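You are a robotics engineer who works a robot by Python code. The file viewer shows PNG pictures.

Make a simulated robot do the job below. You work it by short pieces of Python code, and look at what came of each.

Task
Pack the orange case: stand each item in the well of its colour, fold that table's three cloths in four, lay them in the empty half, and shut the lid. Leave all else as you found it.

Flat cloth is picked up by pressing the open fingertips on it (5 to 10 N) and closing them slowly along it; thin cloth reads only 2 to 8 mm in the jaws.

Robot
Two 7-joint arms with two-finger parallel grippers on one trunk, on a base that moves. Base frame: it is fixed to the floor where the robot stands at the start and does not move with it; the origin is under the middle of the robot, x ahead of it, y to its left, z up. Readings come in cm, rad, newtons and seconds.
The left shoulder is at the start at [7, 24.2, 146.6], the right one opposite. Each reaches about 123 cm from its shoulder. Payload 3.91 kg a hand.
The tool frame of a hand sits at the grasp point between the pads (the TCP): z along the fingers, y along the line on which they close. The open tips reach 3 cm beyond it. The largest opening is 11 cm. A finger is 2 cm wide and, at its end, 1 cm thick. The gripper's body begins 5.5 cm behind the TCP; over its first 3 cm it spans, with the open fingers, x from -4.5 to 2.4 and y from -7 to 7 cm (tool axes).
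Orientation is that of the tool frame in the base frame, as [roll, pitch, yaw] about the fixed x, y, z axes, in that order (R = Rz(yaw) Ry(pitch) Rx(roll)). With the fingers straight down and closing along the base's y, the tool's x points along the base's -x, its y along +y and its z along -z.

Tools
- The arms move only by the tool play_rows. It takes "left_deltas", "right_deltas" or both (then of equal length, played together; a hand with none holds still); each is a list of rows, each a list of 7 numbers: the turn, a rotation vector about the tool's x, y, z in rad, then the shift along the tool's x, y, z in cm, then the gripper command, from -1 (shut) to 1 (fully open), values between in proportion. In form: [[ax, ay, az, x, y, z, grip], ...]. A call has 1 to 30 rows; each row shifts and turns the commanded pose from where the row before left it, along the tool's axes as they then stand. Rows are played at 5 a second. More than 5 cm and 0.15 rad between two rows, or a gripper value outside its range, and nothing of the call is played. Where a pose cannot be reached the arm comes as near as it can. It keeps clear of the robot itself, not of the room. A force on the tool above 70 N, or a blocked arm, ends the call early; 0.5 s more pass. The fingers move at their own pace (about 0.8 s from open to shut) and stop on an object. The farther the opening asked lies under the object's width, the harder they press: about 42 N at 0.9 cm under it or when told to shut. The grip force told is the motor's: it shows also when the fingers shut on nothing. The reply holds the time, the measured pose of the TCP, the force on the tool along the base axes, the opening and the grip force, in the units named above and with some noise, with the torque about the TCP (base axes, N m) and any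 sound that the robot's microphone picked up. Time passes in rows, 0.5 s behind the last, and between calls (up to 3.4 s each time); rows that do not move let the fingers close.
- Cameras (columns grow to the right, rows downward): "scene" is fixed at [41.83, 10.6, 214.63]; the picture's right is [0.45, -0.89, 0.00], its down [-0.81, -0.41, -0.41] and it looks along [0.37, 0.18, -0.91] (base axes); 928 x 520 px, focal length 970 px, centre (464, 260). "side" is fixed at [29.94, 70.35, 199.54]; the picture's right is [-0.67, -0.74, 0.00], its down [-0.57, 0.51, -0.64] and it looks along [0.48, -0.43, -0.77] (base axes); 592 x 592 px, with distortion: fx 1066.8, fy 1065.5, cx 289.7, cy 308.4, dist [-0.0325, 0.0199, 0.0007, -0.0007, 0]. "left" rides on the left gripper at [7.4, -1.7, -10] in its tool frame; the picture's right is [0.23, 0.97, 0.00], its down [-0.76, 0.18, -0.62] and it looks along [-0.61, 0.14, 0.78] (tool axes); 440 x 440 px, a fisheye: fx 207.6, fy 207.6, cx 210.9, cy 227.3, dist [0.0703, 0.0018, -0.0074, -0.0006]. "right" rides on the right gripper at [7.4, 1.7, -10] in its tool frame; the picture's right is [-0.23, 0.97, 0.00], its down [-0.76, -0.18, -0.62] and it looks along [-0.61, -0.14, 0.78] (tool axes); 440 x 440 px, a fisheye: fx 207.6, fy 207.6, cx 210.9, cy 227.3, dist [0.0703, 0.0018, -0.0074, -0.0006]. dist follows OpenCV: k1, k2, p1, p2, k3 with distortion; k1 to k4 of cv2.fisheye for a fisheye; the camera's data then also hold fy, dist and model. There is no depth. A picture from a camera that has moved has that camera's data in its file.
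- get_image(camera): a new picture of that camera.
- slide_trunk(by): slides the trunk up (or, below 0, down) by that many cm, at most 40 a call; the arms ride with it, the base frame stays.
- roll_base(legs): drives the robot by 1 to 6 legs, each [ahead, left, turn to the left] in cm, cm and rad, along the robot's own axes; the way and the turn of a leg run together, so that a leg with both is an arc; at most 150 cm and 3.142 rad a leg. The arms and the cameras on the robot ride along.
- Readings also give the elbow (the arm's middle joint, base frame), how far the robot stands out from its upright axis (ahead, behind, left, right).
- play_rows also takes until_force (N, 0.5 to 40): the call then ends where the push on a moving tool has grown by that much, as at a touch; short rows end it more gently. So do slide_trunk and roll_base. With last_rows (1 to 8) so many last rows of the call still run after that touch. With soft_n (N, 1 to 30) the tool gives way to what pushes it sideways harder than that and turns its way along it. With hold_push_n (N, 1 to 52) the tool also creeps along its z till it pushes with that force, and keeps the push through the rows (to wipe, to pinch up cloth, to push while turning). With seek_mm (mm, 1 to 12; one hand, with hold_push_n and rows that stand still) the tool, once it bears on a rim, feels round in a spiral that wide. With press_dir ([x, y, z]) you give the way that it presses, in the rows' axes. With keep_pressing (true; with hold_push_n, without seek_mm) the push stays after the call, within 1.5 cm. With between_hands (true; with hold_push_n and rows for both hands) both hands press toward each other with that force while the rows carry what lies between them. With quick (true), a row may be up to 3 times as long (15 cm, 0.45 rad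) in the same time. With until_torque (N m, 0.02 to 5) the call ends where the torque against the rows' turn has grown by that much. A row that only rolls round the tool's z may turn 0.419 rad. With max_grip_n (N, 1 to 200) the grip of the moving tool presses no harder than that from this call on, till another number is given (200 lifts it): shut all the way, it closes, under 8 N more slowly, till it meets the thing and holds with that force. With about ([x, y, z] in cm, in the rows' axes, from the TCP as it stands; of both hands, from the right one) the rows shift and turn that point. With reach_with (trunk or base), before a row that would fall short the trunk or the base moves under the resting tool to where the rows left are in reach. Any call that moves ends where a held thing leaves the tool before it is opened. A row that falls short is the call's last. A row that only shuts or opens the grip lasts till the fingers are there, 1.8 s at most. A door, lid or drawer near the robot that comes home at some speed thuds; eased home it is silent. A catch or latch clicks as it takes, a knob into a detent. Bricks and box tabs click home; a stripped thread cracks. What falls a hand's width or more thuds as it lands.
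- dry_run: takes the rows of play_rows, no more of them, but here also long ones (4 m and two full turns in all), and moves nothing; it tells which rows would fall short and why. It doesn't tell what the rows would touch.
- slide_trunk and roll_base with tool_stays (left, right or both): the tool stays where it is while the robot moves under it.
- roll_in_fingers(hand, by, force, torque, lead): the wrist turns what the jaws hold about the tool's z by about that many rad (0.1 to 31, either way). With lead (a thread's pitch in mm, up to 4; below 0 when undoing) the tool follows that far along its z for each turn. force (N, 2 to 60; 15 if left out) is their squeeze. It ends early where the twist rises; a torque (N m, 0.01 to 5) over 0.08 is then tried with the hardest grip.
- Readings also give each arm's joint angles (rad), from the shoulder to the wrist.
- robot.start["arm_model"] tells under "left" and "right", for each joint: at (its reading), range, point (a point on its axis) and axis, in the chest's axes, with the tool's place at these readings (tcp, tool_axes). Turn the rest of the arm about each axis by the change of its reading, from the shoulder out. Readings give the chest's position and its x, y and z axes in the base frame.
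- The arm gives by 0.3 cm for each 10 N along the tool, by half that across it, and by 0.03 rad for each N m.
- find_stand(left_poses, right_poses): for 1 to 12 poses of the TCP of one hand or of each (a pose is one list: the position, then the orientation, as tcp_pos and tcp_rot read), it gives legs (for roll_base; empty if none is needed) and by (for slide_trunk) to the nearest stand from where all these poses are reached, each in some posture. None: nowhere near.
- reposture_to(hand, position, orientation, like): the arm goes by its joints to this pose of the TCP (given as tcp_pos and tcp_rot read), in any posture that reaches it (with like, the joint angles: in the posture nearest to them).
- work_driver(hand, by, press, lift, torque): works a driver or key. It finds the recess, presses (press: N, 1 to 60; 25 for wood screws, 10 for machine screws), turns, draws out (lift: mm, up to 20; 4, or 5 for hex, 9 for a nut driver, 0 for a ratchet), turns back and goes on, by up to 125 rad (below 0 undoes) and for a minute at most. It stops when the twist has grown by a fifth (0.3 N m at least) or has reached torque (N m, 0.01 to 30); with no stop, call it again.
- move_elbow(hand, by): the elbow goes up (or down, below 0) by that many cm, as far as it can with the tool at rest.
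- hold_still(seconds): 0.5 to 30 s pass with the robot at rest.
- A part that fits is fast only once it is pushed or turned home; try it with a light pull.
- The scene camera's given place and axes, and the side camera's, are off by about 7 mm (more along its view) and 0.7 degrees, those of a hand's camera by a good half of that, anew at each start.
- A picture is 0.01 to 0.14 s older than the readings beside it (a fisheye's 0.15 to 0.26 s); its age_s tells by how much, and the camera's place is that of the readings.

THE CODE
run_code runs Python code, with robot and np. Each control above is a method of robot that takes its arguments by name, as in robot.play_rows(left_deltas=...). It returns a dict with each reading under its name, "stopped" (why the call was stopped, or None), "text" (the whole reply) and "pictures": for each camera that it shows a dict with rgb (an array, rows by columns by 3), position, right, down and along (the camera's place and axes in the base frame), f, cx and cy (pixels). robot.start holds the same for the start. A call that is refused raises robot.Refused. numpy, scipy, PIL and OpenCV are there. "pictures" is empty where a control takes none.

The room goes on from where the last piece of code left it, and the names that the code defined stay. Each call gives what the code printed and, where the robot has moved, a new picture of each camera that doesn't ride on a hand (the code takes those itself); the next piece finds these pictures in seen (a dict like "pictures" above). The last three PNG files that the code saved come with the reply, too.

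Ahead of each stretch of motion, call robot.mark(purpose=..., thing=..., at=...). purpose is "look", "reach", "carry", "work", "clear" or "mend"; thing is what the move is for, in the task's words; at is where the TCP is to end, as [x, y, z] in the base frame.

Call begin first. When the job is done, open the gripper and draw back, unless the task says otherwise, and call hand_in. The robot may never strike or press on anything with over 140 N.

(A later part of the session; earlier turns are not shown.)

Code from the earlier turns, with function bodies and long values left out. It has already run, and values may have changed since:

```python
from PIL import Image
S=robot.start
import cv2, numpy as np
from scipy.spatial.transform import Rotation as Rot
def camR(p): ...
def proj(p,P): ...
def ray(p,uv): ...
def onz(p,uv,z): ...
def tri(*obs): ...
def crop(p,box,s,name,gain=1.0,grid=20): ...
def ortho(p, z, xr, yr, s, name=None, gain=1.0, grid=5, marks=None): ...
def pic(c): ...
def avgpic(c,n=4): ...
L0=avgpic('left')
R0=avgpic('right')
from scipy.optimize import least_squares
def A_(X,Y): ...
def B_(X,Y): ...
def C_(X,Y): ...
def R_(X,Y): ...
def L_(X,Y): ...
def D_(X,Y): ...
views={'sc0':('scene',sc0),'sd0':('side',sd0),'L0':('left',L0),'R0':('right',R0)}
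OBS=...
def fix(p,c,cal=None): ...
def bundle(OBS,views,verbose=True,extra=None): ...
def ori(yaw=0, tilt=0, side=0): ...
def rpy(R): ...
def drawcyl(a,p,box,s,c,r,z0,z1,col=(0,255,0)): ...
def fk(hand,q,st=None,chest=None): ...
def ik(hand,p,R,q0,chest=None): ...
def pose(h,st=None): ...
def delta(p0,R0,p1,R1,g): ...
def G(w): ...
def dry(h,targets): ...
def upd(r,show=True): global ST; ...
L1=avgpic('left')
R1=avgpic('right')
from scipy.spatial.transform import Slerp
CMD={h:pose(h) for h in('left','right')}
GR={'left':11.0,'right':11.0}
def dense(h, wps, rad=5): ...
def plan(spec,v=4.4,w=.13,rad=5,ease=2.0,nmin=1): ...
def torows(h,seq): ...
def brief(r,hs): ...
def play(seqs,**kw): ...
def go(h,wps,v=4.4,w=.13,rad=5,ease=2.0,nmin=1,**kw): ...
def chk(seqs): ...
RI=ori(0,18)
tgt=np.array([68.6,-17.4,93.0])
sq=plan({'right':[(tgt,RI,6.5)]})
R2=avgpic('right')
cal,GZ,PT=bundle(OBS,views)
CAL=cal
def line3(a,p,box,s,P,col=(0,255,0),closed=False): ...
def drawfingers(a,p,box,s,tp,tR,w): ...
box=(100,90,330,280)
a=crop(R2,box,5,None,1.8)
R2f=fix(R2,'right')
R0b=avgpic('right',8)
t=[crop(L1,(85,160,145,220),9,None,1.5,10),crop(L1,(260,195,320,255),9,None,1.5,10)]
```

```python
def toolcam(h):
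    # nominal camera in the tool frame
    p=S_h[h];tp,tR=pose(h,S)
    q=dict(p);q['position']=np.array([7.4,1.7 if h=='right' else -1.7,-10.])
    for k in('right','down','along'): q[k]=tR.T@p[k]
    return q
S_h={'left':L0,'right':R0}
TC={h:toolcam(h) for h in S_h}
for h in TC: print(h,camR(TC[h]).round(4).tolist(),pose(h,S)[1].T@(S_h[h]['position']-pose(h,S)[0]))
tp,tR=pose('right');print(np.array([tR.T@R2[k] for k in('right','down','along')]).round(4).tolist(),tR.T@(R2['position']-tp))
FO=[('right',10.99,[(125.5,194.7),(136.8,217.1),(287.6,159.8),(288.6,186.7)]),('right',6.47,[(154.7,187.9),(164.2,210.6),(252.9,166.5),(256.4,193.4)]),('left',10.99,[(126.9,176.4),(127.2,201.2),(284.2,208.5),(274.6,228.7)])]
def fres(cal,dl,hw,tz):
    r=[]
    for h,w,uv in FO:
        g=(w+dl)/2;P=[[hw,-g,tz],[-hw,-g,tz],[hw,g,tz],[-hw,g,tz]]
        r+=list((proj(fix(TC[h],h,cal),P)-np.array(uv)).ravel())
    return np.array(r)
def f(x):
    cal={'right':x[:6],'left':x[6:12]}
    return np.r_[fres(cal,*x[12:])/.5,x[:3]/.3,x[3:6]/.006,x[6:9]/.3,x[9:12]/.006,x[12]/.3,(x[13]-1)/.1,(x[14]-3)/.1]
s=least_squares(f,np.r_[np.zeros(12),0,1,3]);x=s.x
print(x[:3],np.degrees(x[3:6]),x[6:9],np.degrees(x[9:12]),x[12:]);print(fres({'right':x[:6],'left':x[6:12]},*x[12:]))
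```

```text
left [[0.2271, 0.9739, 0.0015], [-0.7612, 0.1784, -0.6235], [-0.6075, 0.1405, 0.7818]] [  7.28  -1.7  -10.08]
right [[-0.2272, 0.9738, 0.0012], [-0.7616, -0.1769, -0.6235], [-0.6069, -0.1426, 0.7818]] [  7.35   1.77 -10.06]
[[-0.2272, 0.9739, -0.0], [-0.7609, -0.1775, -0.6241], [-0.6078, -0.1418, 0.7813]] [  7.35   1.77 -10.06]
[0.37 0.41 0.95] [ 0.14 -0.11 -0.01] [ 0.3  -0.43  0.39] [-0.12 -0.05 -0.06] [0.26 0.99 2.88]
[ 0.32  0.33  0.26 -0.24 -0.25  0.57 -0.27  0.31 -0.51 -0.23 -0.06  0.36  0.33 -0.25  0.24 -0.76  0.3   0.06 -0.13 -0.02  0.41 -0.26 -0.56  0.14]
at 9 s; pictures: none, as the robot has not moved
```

```python
Rr=np.array([[-0.2272,0.9739,0],[-0.7609,-0.1775,-0.6241],[-0.6078,-0.1418,0.7813]])
Rl=np.array([[0.2272,0.9739,0],[-0.7609,0.1775,-0.6241],[-0.6078,0.1418,0.7813]])
for h,R_m,y in(('right',Rr,1.77),('left',Rl,-1.77)):
    TC[h]['right'],TC[h]['down'],TC[h]['along']=R_m;TC[h]['position']=np.array([7.35,y,-10.06])
FP=np.array([0,1,3.]);VE={}
def bundle(OBS,views,verbose=True,zfix=None):
    names=list(OBS); groups=sorted({g for g,_ in OBS.values() if g})
    X0=np.array([tri(*[(fix(views[v][1],views[v][0]),uv) for v,uv in OBS[n][1].items()])[0] for n in names])
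    g0=[np.mean([X0[i,2] for i,n in enumerate(names) if OBS[n][0]==g]) for g in groups]
    cams=list(CAL); hv=[v for v in views if views[v][0] in('left','right')];k=27+6*len(hv)
    def unpack(x):
        return {c:x[6*i:6*i+6] for i,c in enumerate(cams)},x[24:27],dict(zip(hv,x[27:k].reshape(-1,6))),x[k:k+len(groups)],x[k+len(groups):].reshape(-1,3)
    byview={v:[(i,OBS[n][1][v]) for i,n in enumerate(names) if v in OBS[n][1]] for v in views}
    def res(x,rep=False):
        cal,fp,ve,gz,X=unpack(x); r=[]
        for c in cams:
            s=(np.array([.7,.7,1.4]),.012) if c in('scene','side') else (np.array([.35,.35,.7]),.006)
            r+=list(cal[c][:3]/s[0])+list(cal[c][3:]/s[1])
        e=fres(cal,*fp);r+=list(e/.5)+[fp[0]/.2,(fp[1]-1)/.05,(fp[2]-3)/.07]
        if rep: print('fingers',fp,np.abs(e).max())
        for v,l in byview.items():
            c=views[v][0];cc=cal[c]
            if v in ve: cc=cc+ve[v];r+=list(ve[v][:3]/.05)+list(ve[v][3:]/.0015)
            if not l: continue
            q=fix(views[v][1],c,{c:cc}); e=proj(q,X[[i for i,_ in l]])-np.array([u for _,u in l])
            if rep: print(v,'rms',np.sqrt((e**2).mean()).round(2),ve.get(v,np.zeros(6))[:3],[(names[i],e[k].round(1).tolist()) for k,(i,_) in enumerate(l) if np.abs(e[k]).max()>1.0])
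            r+=list(e.ravel()/.4)
        for i,n in enumerate(names):
            if OBS[n][0]: r.append((X[i,2]-gz[groups.index(OBS[n][0])])/.06)
        for g,z in (zfix or {}).items(): r.append((gz[groups.index(g)]-z)/.04)
        return np.array(r)
    s=least_squares(res,np.r_[np.concatenate([CAL[c] for c in cams]),FP,np.zeros(6*len(hv)),g0,X0.ravel()],loss='soft_l1',f_scale=3)
    cal,fp,ve,gz,X=unpack(s.x)
    if verbose:
        res(s.x,True)
        for c in cal: print(c,cal[c][:3],np.degrees(cal[c][3:]))
        print(dict(zip(groups,gz.round(2))))
        for n,x in zip(names,X):
            if 'top' in n or 'w_' in n or 'tip' in n: print(n,x)
    return cal,dict(zip(groups,gz)),dict(zip(names,X))
CAL,GZ,PT=bundle(OBS,views)
```

```text
fingers [0.13 0.98 2.97] 0.7121630644328718
sc0 rms 0.23 [0. 0. 0.] []
sd0 rms 0.25 [0. 0. 0.] []
L0 rms 0.25 [-0.    0.02 -0.01] []
R0 rms 0.21 [ 0.01 -0.   -0.  ] []
R2 rms 0.19 [-0.01 -0.02  0.  ] []
scene [0.52 0.62 0.87] [-0.4 -0.7 -0.1]
side [ 0.04  0.09 -0.  ] [-0.18 -0.42  0.79]
left [ 0.32 -0.58  0.66] [-0.12 -0.18 -0.03]
right [0.22 0.26 1.24] [ 0.07 -0.31 -0.01]
{'B': np.float64(80.3), 'F': np.float64(82.66), 'H': np.float64(84.45), 'T': np.float64(79.89)}
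pinktop [84.18 -8.47 84.86]
whitetop [80.84  6.21 88.1 ]
tealtop [86.5  11.76 88.14]
purtop [76.25 -7.71 88.07]
bluetop [ 80.11 -17.84  88.1 ]
greentop [ 70.39 -17.62  85.11]
w_green [84.6  49.35 82.66]
w_red [84.63 37.98 82.66]
w_purple [78.63 49.34 82.67]
w_teal [78.62 43.69 82.65]
w_yellow [78.64 37.96 82.66]
w_pink [72.58 49.31 82.66]
w_white [72.6  43.68 82.67]
w_grey [72.61 37.97 82.67]
redtip [69.7   1.57 88.48]
greytop [ 69.55 -27.94  85.08]
at 9 s; pictures: none, as the robot has not moved
```

```python
box=(70,90,330,280);a=crop(R0b,box,5,None,1.8)
R2f=fix(R2,'right');ZT=GZ['T']
drawfingers(a,R2f,box,5,*pose('right'),6.6)
drawcyl(a,R2f,np.array(box),5,PT['greentop'],2.2,ZT,PT['greentop'][2])
drawcyl(a,R2f,np.array(box),5,PT['bluetop'],1.65,ZT,ZT+5.3)
drawcyl(a,R2f,np.array(box),5,PT['purtop'],.95,ZT,PT['purtop'][2])
drawcyl(a,R2f,np.array(box),5,PT['greytop'],1.15,ZT,PT['greytop'][2])
Image.fromarray(a).save('a.png')
sc1=avgpic('scene');sd1=avgpic('side')
sdf=fix(sd1,'side');box=(500,250,592,420);a=crop(sd1,box,6,None,1.8);drawfingers(a,sdf,box,6,*pose('right'),6.6);Image.fromarray(a).save('b.png')
for n in ['caseFR','caseBR','hingeR','hingeL','lidTR','lidTL','lidBackR','hfootL','hfootR']: print(n,PT[n])
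ortho(fix(sc1,'scene'),84.4,(64,92),(12,58),25,'c.png',1.5,grid=2)
```

```text
caseFR [68.76 17.1  84.18]
caseBR [88.06 17.03 84.14]
hingeR [88.47 23.77 84.46]
hingeL [88.53 45.76 84.44]
lidTR [ 89.74  17.04 104.15]
lidTL [ 89.75  52.38 103.91]
lidBackR [ 95.18  16.96 103.66]
hfootL [ 92.6   39.77 104.29]
hfootR [ 92.64  29.73 104.22]
at 9 s; pictures: a.png, b.png, c.png
```

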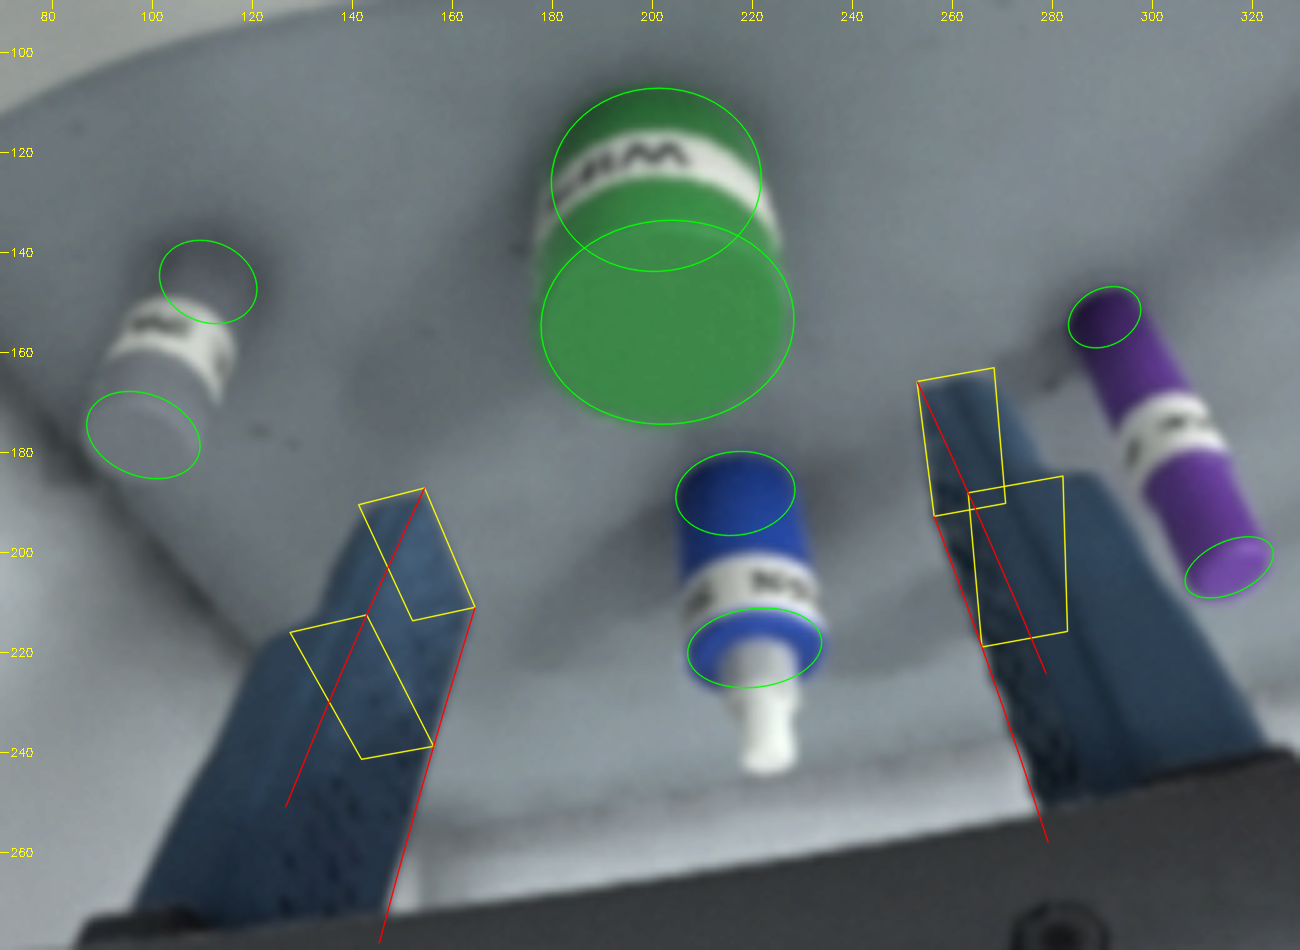

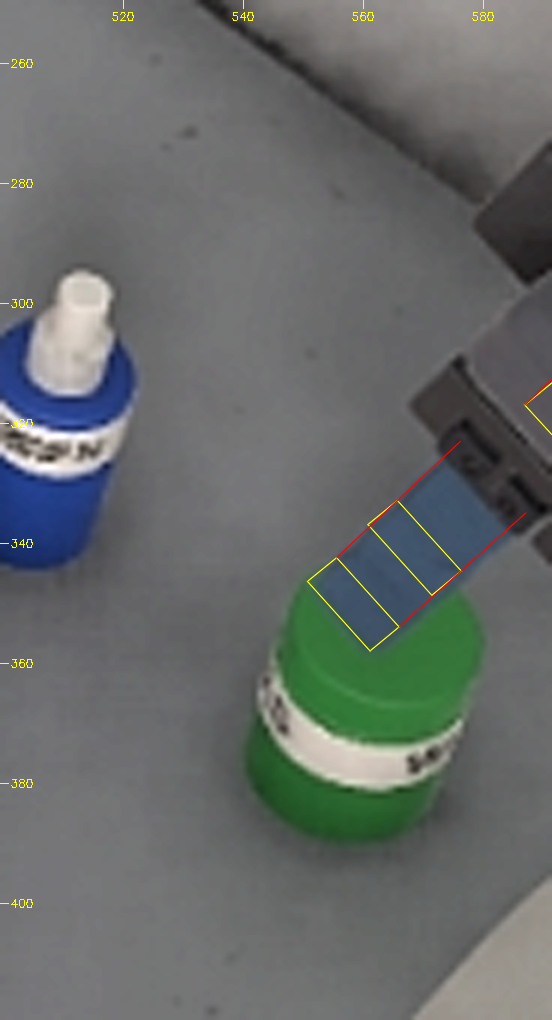

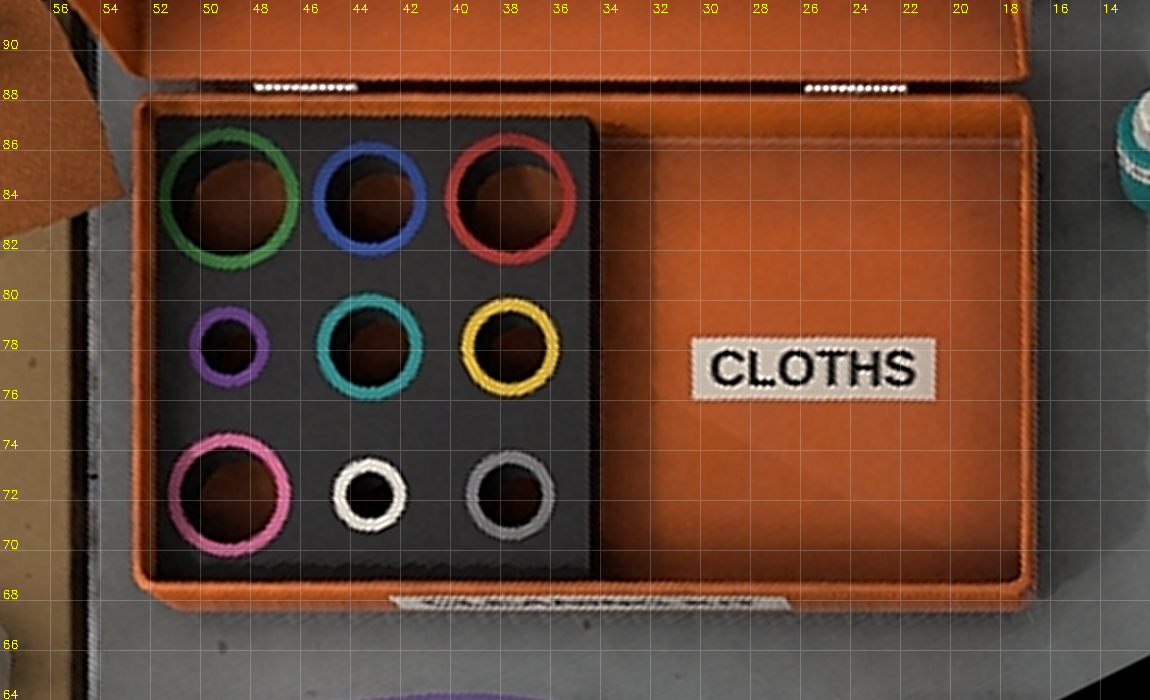

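```python
def err(h): return pose(h)[0]-CMD[h][0]
def tcp_for_tip(tip,R): return np.array(tip,float)-3*R[:,2]
def grip(h,w,n=1,**kw): return play({h:[(CMD[h][0],CMD[h][1],w)]*n},**kw)
g=PT['greentop'];tg=tcp_for_tip([g[0]+.2,g[1],g[2]-1.35],RI);print(tg)
robot.mark(purpose='reach',thing='green jar',at=tg.tolist())
e=err('right')
go('right',[(tg-e+[0,0,2.5],RI,6.0),(tg-e,RI,6.0)],v=2.5,rad=2)
R3=avgpic('right');P3=pose('right')
box=(70,90,330,300);a=crop(R3,box,4,None,1.8);q=fix(R3,'right')
drawfingers(a,q,box,4,*pose('right'),6.1);drawcyl(a,q,np.array(box),4,g,2.2,ZT,g[2]);Image.fromarray(a).save('a.png')
```

```text
[ 69.66 -17.62  86.61]
right pos [ 69.65 -17.61  86.62] err [-0.2  -0.04  0.17] rot err [ 0.2  -0.22  0.16] F [0.2, -0.6, -0.2] open 5.88 gF 0.0 elbow [13.6, -20.1, 97.5] q [0.059, 0.417, -0.002, 1.749, 0.408, -1.468, 0.072]
  stopped: None ['t: 10.1', "right joints allow a turn about the tool's z of: [1.92, -3.84]"] chest z 146.52
at 10 s; pictures: scene, side, a.png
```

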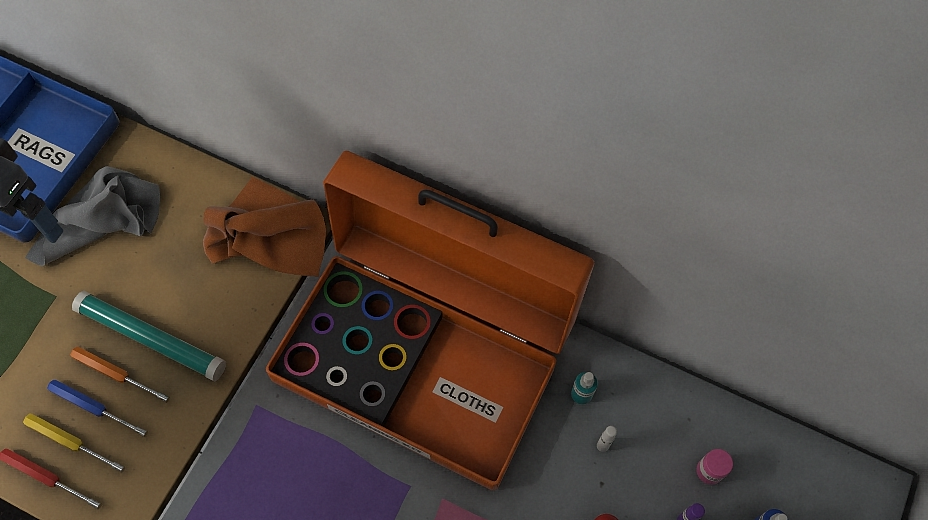

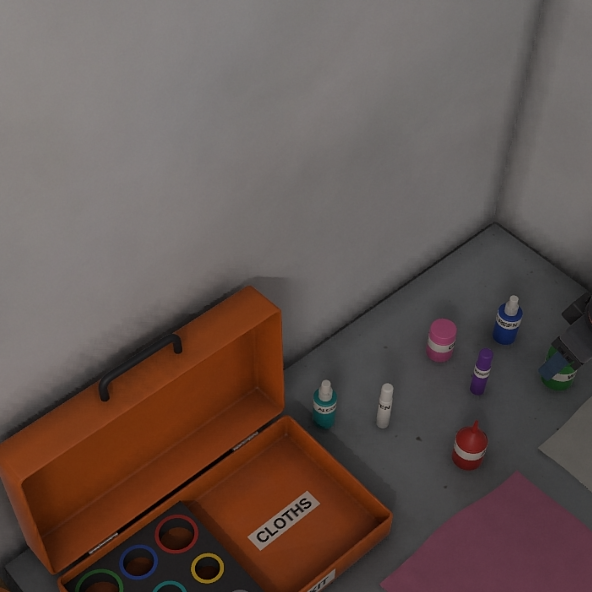

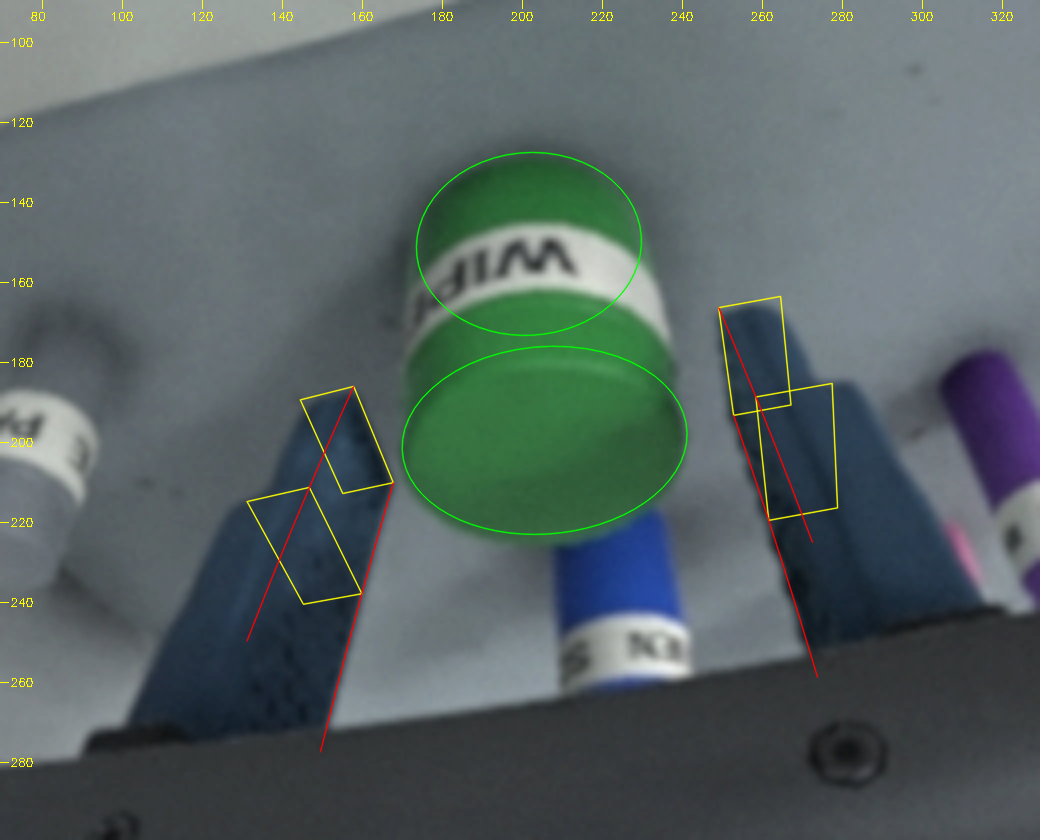

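```python
grip('right',0,max_grip_n=12)
R3g=avgpic('right',2);P3g=pose('right')
off=pose('right')[0]-np.array([g[0],pose('right')[0][1],ZT])  # TCP minus item's foot
print(off)
w=PT['w_green'];e=err('right')
hov=np.array([w[0],w[1],85.0])+off
sq=plan({'right':[(CMD['right'][0]+[0,0,11],RI,0),(np.array([76,36,97.5]),RI,0),(hov-e+[-.5,0,3],RI,0),(hov-e,RI,0)]},rad=[5,12,2]);print(len(sq['right']),chk(sq))
robot.mark(purpose='carry',thing='green jar',at=(hov-[0,0,4.2]).tolist())
r=play(sq)
R4=avgpic('right');P4=pose('right')
WR={'green':2.35,'blue':1.83,'red':2.15,'purple':1.13,'teal':1.65,'yellow':1.5,'pink':2.03,'white':.98,'grey':1.3}
def drawwells(a,q,box,s):
    for n in WR:
        c=PT['w_'+n]
        for rr in(WR[n],WR[n]+.48):
            t=np.linspace(0,2*np.pi,60);line3(a,q,box,s,np.c_[c[0]+rr*np.cos(t),c[1]+rr*np.sin(t),np.full(60,c[2])],(0,255,255))
box=(0,0,330,280);a=crop(R4,box,4,None,1.8);q=fix(R4,'right');drawwells(a,q,box,4)
ft=pose('right')[0]-off;drawcyl(a,q,np.array(box),4,ft,2.2,ft[2],ft[2]+5.3);Image.fromarray(a).save('a.png')
```

```text
right pos [ 69.69 -17.55  86.58] err [-0.16  0.02  0.13] rot err [-0.09  0.12  0.18] F [0.2, -0.5, -0.4] open 4.34 gF 9.9 elbow [13.7, -20.1, 97.5] q [0.061, 0.417, -0.005, 1.747, 0.405, -1.473, 0.075]
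  stopped: None ['t: 11.7', "right joints allow a turn about the tool's z of: [1.92, -3.84]"] chest z 146.52
[-0.7   0.    6.69]
21 every row is in reach
right pos [83.96 49.33 91.68] err [-0.11  0.01  0.12] rot err [-0.09  0.12  0.18] F [-0.1, -0.7, -0.9] open 4.3 gF 9.7 elbow [40.3, 15.2, 106.0] q [0.634, -0.204, -0.73, 1.133, 0.063, -1.497, 0.745]
  stopped: None ['t: 16.4', "right joints allow a turn about the tool's z of: [0.175, -4.363]"] chest z 146.52
Traceback (most recent call last):
  File "code15", line 18, in <module>
    box=(0,0,330,280);a=crop(R4,box,4,None,1.8);q=fix(R4,'right');drawwells(a,q,box,4)
                                                                  ~~~~~~~~~^^^^^^^^^^^
  File "code15", line 15, in drawwells
    c=PT['w_'+n]
      ~~^^^^^^^^
KeyError: 'w_blue'
at 16 s; pictures: scene, side
```

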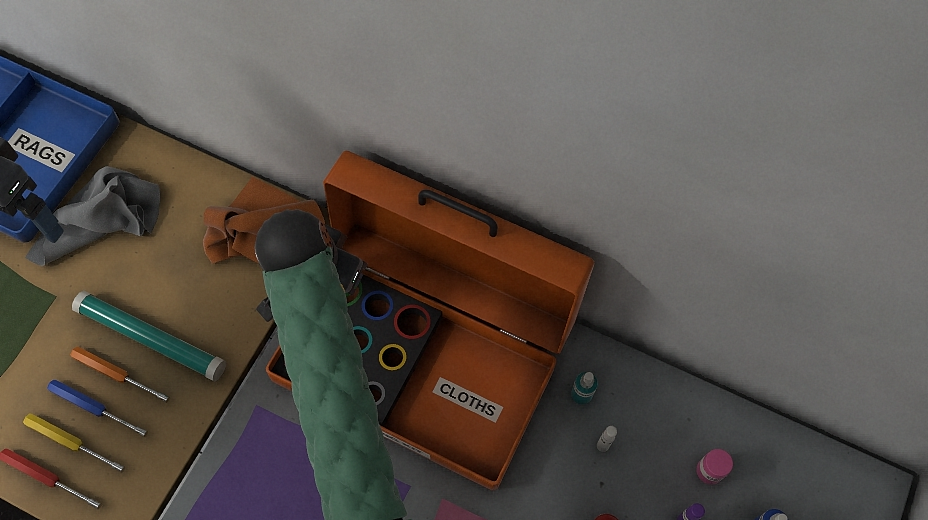

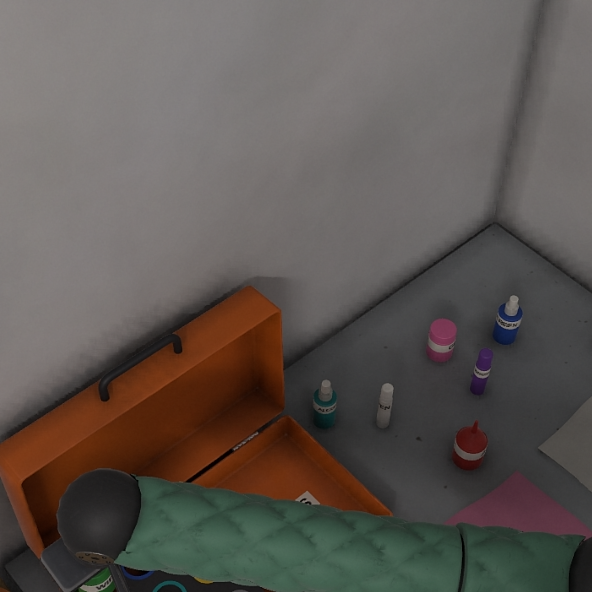

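```python
PT['w_blue']=(PT['w_green']+PT['w_red'])/2
box=(40,0,440,280);a=crop(R4,box,3.2,None,1.8);q=fix(R4,'right');drawwells(a,q,box,3.2)
ft=pose('right')[0]-off;drawcyl(a,q,np.array(box),3.2,ft,2.2,ft[2],ft[2]+5.3);Image.fromarray(a).save('a.png')
crop(R4,box,3.2,'b.png',1.8)
```

```text
at 16 s; pictures: a.png, b.png
```

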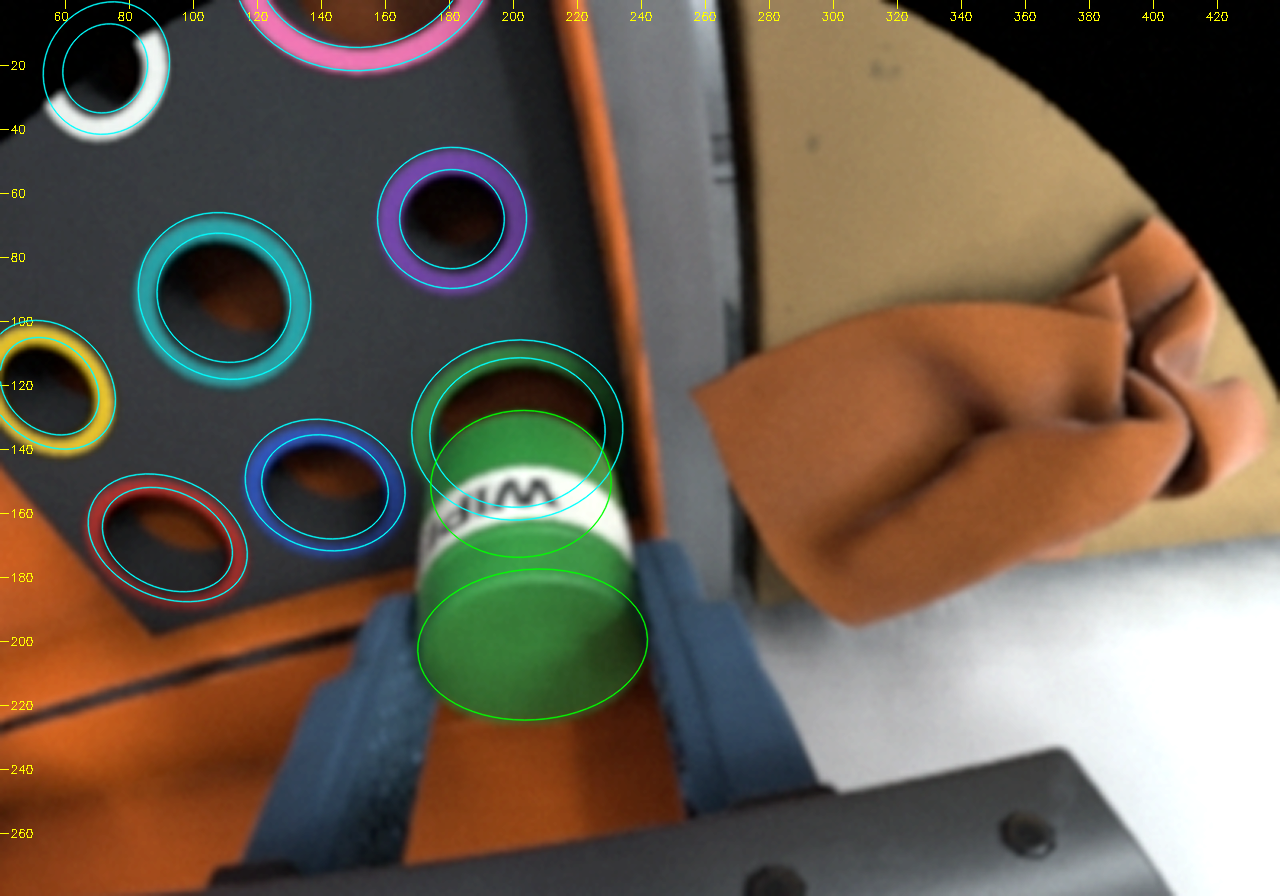

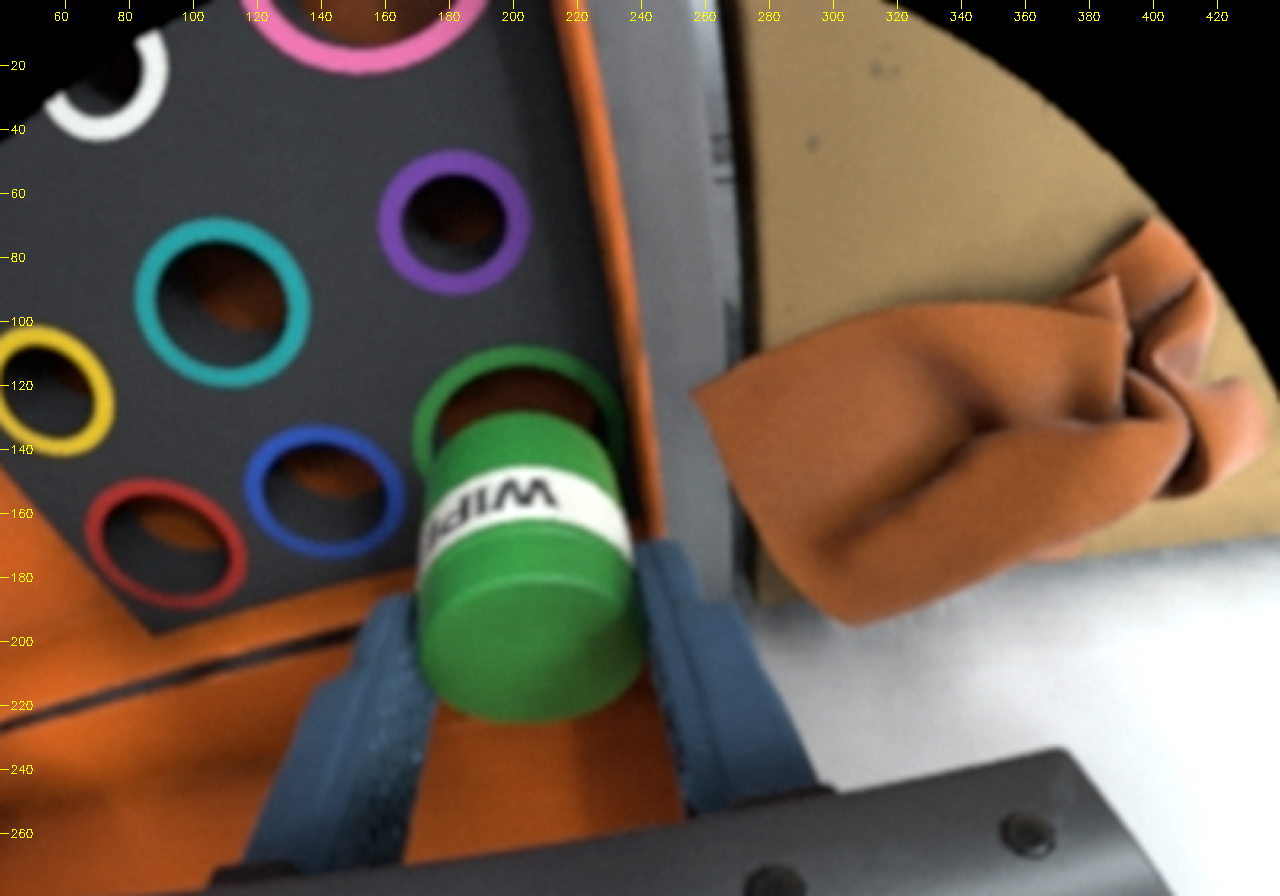

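```python
from scipy.ndimage import map_coordinates
from scipy.optimize import minimize
def samp(im,uv): return np.stack([map_coordinates(im[...,k].astype(float),[uv[:,1],uv[:,0]],order=1,mode='nearest') for k in range(3)],1)
def ringobs(q,n,c=None,angs=None):
    # pixel positions of the ring's middle line
    c=PT['w_'+n] if c is None else c;rm=WR[n]+.25;out=[]
    for t in (np.linspace(0,2*np.pi,48,endpoint=False) if angs is None else angs):
        rr=np.linspace(rm-.6,rm+.6,41);uv=proj(q,np.c_[c[0]+rr*np.cos(t),c[1]+rr*np.sin(t),np.full(41,c[2])])
        if (uv<2).any() or (uv>np.array(q['rgb'].shape[1::-1])-3).any(): continue
        s=samp(q['rgb'],uv);v=s.max(1);lo=max(v[:3].min(),v[-3:].min());hi=v.max()
        if hi-lo<15 or min(v[0],v[-1])<0: continue
        th=(hi+lo)/2;k=int(v.argmax());i=k;j=k
        while i>0 and v[i]>th:i-=1
        while j<40 and v[j]>th:j+=1
        if v[i]>th or v[j]>th: continue
        a=i+(th-v[i])/(v[i+1]-v[i]);b=j-(th-v[j])/(v[j-1]-v[j]);wd=(b-a)*.03
        if not .3<wd<.75: continue
        m=(a+b)/2;out.append([np.interp(m,range(41),uv[:,0]),np.interp(m,range(41),uv[:,1])])
    return np.array(out)
def fitrings(q,names,fixz=False):
    ob={n:ringobs(q,n) for n in names};ob={n:o for n,o in ob.items() if len(o)>8}
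    rays={n:np.array([ray(q,u) for u in o]) for n,o in ob.items()};o=q['position']
    def f(x):
        r=[]
        for k,(n,d) in enumerate(rays.items()):
            c=PT['w_'+n]+x[:3];P=o+d*((c[2]-o[2])/d[:,2])[:,None]
            r+=list((np.hypot(*(P-c)[:,:2].T)-WR[n]-.25-x[3+k])/.03)
        return np.r_[r,x[3:]/.03,x[2]/(.01 if fixz else 1)]
    s=least_squares(f,np.zeros(3+len(ob)),loss='soft_l1')
    print('shift',s.x[:3].round(3),{n:(len(ob[n]),round(float(s.x[3+k]),2)) for k,n in enumerate(ob)},'rms',round(float(np.sqrt(np.mean(s.fun**2))*.03),3))
    return s.x[:3]
d4=fitrings(q,list(WR))
d4b=fitrings(q,['purple','teal','blue','red','yellow'])
d4c=fitrings(fix(sc1,'scene'),list(WR),True)
```

```text
shift [0.06 0.01 0.24] {'green': (28, -0.02), 'blue': (48, -0.02), 'red': (45, -0.0), 'purple': (48, 0.01), 'teal': (48, -0.0), 'yellow': (48, -0.03), 'pink': (12, -0.02), 'white': (26, 0.01), 'grey': (19, 0.04)} rms 0.036
shift [0.05 0.02 0.25] {'purple': (48, 0.01), 'teal': (48, -0.0), 'blue': (48, -0.02), 'red': (45, -0.0), 'yellow': (48, -0.03)} rms 0.015
shift [-0.01 -0.01  0.01] {'green': (43, -0.0), 'blue': (48, -0.01), 'red': (48, 0.0), 'purple': (48, 0.01), 'teal': (48, -0.0), 'yellow': (48, -0.02), 'pink': (48, -0.05), 'white': (48, -0.01), 'grey': (48, 0.01)} rms 0.025
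at 16 s; pictures: none, as the robot has not moved
```

```python
for n in WR: PT['w_'+n]=PT['w_'+n]+d4b
ZT=80.05;ZF=80.5
w=PT['w_green'];e=err('right')
tg=np.array([w[0]+off[0],w[1],87.6])
r=go('right',[(tg-e,RI,0)],v=1.0,ease=1,until_force=4)
R5=avgpic('right',2);crop(R5,(100,60,320,280),4,'a.png',1.8)
```

```text
right pos [83.94 49.32 87.67] err [-0.12 -0.03  0.19] rot err [0.02 0.12 0.21] F [1.7, -1.1, 2.6] open 4.3 gF 10.0 elbow [39.7, 15.6, 105.6] q [0.621, -0.211, -0.731, 1.063, 0.054, -1.421, 0.747]
  stopped: None ['t: 18.3', "right joints allow a turn about the tool's z of: [0.175, -4.363]"] chest z 146.53
at 18 s; pictures: scene, side, a.png
```

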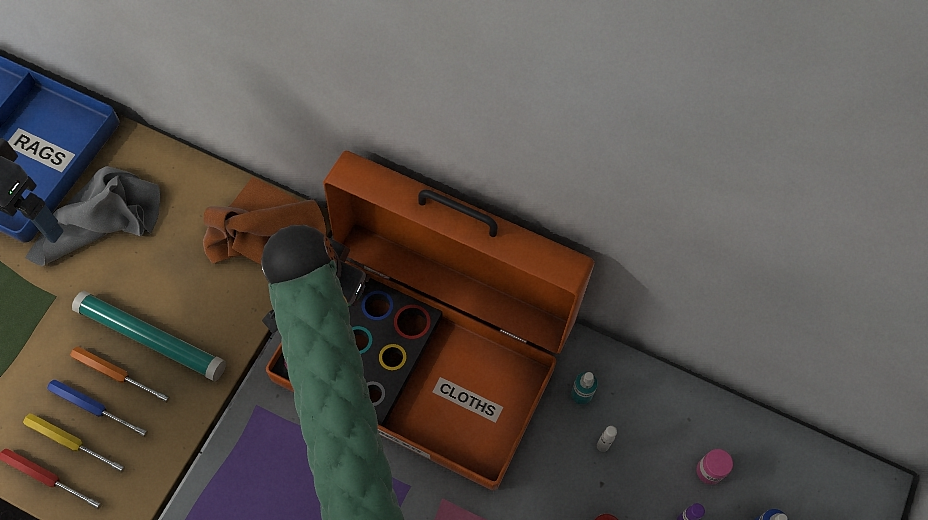

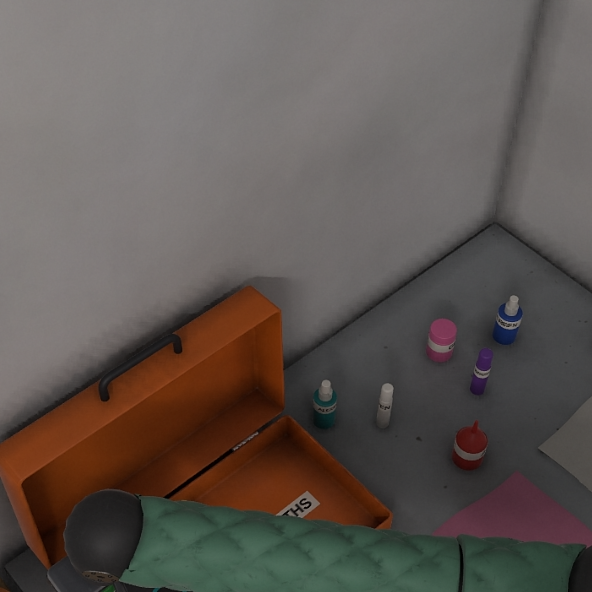

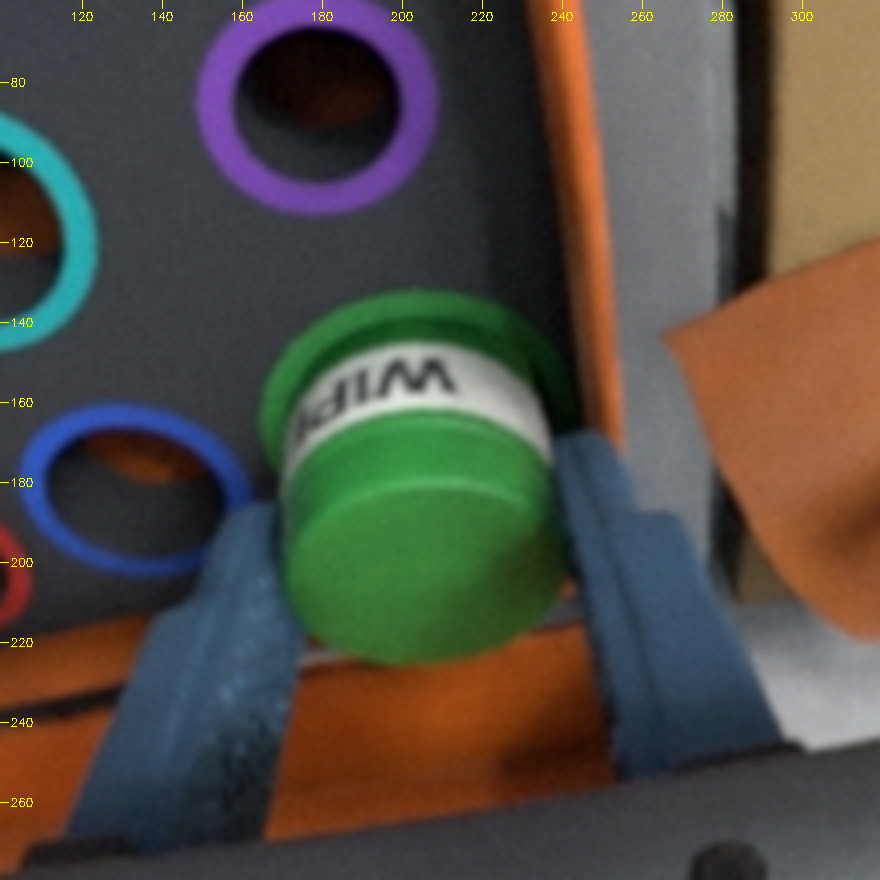

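```python
robot.mark(purpose='clear',thing='green jar',at=(pose('right')[0]+[-2,0,7]).tolist())
play({'right':[(CMD['right'][0]+[0,0,.12],RI,5.2)]*2})
R6=avgpic('right',2);crop(R6,(100,60,320,280),3,'a.png',1.8)
views['R4']=('right',R4);q4=fix(R4,'right');qs=fix(sc1,'scene')
OBS['w_blue']=('F',{'sc0':A_(357,456)})
for n in ['purple','teal','blue','red','yellow','green','white']:
    OBS['w_'+n][1]['R4']=tuple(proj(q4,PT['w_'+n])[0])
for n in WR: OBS['w_'+n][1]['sc0']=tuple(proj(qs,PT['w_'+n]-d4b+d4c)[0])
WELL={n:PT['w_'+n].copy() for n in WR}
CAL2,GZ2,PT2=bundle(OBS,views)
q=fix(R0b,'right',CAL2);box=np.array((330,60,440,170));a=crop(R0b,box,8,None,1.8)
rt=PT2['redtip'];drawcyl(a,q,box,8,rt,2.0,GZ2['T'],GZ2['T']+4.0)
q=fix(sd1,'side',CAL2);box=np.array((435,405,505,480));b=crop(sd1,box,8,None,1.8);drawcyl(b,q,box,8,rt,2.0,GZ2['T'],GZ2['T']+4.0)
Image.fromarray(np.hstack([a[:600],b])).save('b.png')
```

```text
right pos [84.02 49.36 87.78] err [-0.04  0.01  0.18] rot err [-0.09  0.12  0.18] F [0.4, -0.9, -0.3] open 5.21 gF 0.1 elbow [39.8, 15.6, 105.7] q [0.623, -0.211, -0.731, 1.063, 0.054, -1.422, 0.747]
  stopped: None ['t: 19.8', "right joints allow a turn about the tool's z of: [0.175, -4.363]"] chest z 146.52
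fingers [0.14 0.98 2.96] 0.7671193903546509
sc0 rms 0.22 [0. 0. 0.] []
sd0 rms 0.25 [0. 0. 0.] []
L0 rms 0.25 [ 0.    0.03 -0.01] []
R0 rms 0.2 [-0.    0.01 -0.01] []
R2 rms 0.19 [ 0.01 -0.    0.01] []
R4 rms 0.06 [-0.01 -0.04  0.01] []
scene [0.58 0.76 0.78] [-0.49 -0.68 -0.16]
side [ 0.07 -0.03  0.  ] [-0.16 -0.42  0.7 ]
left [ 0.34 -0.61  0.62] [ 0.02 -0.11 -0.02]
right [0.2  0.27 1.22] [ 0.06 -0.35 -0.1 ]
{'B': np.float64(80.42), 'F': np.float64(82.82), 'H': np.float64(84.57), 'T': np.float64(79.97)}
pinktop [84.18 -8.45 84.93]
whitetop [80.84  6.21 88.18]
tealtop [86.51 11.76 88.24]
purtop [76.25 -7.69 88.12]
bluetop [ 80.1  -17.82  88.14]
greentop [ 70.38 -17.59  85.15]
w_green [84.64 49.35 82.82]
w_red [84.66 37.98 82.83]
w_purple [78.66 49.35 82.82]
w_teal [78.64 43.69 82.82]
w_yellow [78.66 37.97 82.83]
w_pink [72.6  49.32 82.82]
w_white [72.61 43.68 82.83]
w_grey [72.63 37.98 82.82]
redtip [69.71  1.59 88.55]
greytop [ 69.54 -27.9   85.1 ]
w_blue [84.65 43.66 82.82]
at 20 s; pictures: scene, side, a.png, b.png
```

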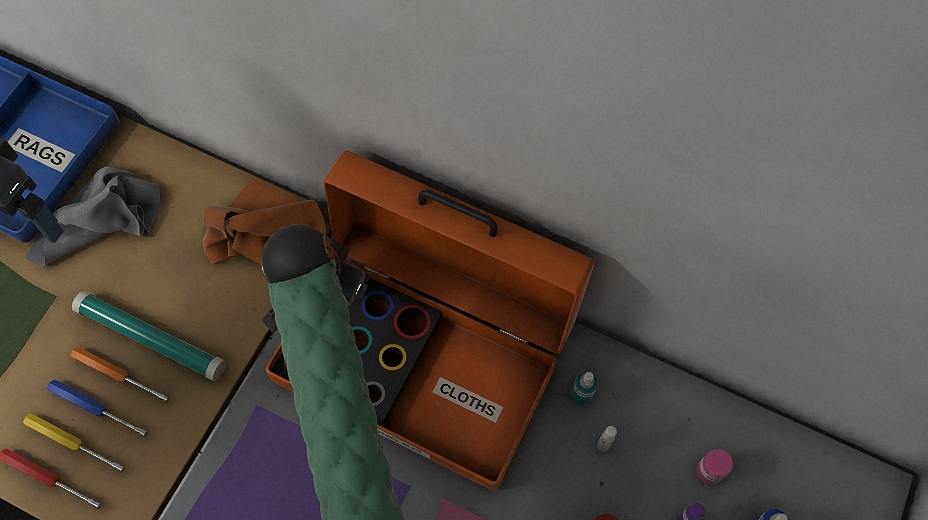

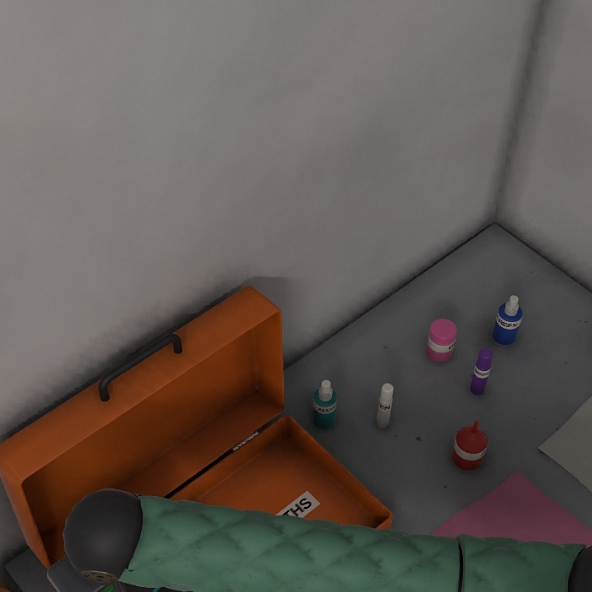

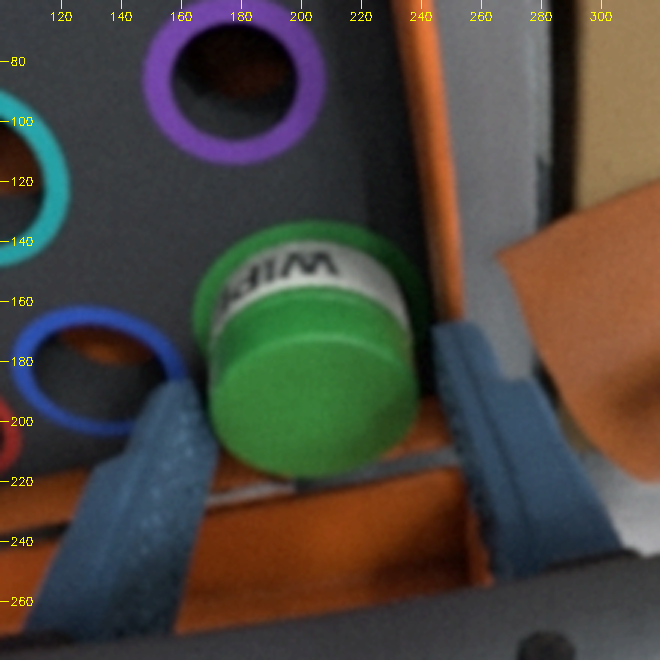

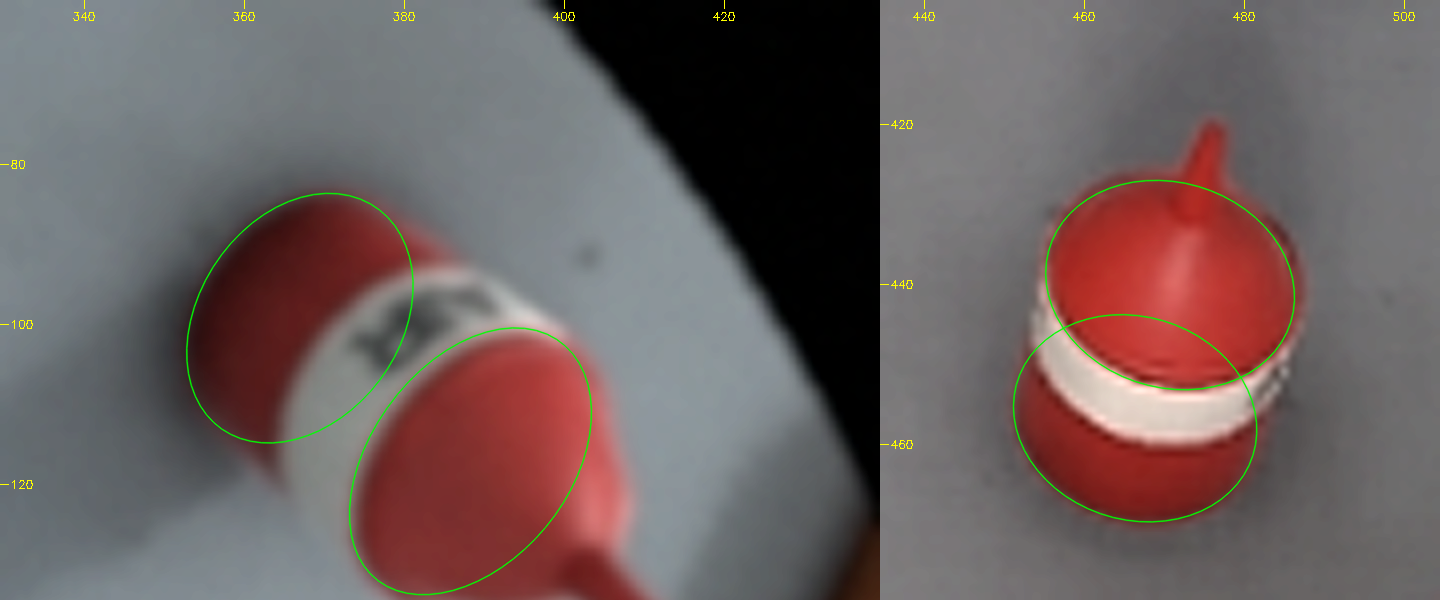

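```python
CAL,GZ,PT=CAL2,GZ2,PT2;ZT=80.0;ZF=80.45
IT={'red':dict(p=PT['redtip'][:2].copy(),r=2.03,h=4.1,tip=2.75,R=RI,name='red air blower'),
'pink':dict(p=PT['pinktop'][:2].copy(),r=1.87,h=4.96,tip=3.7,R=ori(0,4),name='pink jar'),
'blue':dict(p=PT['bluetop'][:2].copy(),r=1.65,h=5.3,tip=3.7,R=RI,name='blue bottle'),
'teal':dict(p=PT['tealtop'][:2].copy(),r=1.5,h=5.3,tip=3.7,R=RI,name='teal bottle'),
'purple':dict(p=PT['purtop'][:2].copy(),r=.95,h=8.15,tip=5.6,R=RI,name='purple stick'),
'white':dict(p=PT['whitetop'][:2].copy(),r=.8,h=8.2,tip=5.6,R=RI,name='white pen'),
'grey':dict(p=PT['greytop'][:2].copy(),r=1.15,h=5.1,tip=3.4,R=RI,name='grey tube')}
def show_item(n,name='a.png',foot=None,wells=False):
    it=IT[n];p=avgpic('right',3);q=fix(p,'right');box=(90,70,320,290);a=crop(p,box,4,None,1.8)
    ft=np.r_[it['p'],ZT] if foot is None else foot
    drawcyl(a,q,np.array(box),4,ft,it['r'],ft[2],ft[2]+it['h'])
    if wells: drawwells(a,q,box,4)
    Image.fromarray(a).save(name);return q
def reach(n,zt=94.5,via=None):
    it=IT[n];R=it['R'];tl=R[0,2]/-R[2,2]
    tg=tcp_for_tip([it['p'][0]+.7*tl,it['p'][1],ZT+it['tip']],R);e=err('right');wd=2*it['r']+1.7
    c=CMD['right'][0]
    robot.mark(purpose='reach',thing=it['name'],at=tg.tolist())
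    wps=[(np.r_[c[:2],zt],None,None)]+(via or [])+[(np.r_[(tg-e)[:2],zt],R,wd),(tg-e,R,wd)]
    sq=plan({'right':wps},rad=[3]+[12]*len(via or [])+[3],ease=2.5);print(len(sq['right']),chk(sq))
    return play(sq)
r=reach('red');q=show_item('red')
```

```text
17 every row is in reach
right pos [68.91  1.48 85.64] err [-0.14 -0.1   0.22] rot err [ 0.2   0.01 -0.26] F [0.2, -0.5, -0.2] open 5.81 gF 0.1 elbow [17.7, -20.7, 98.4] q [0.148, 0.457, -0.419, 1.82, 0.339, -1.464, 0.489]
  stopped: None ['t: 24.1', "right joints allow a turn about the tool's z of: [1.92, -4.712]"] chest z 146.53
at 24 s; pictures: scene, side, a.png
```

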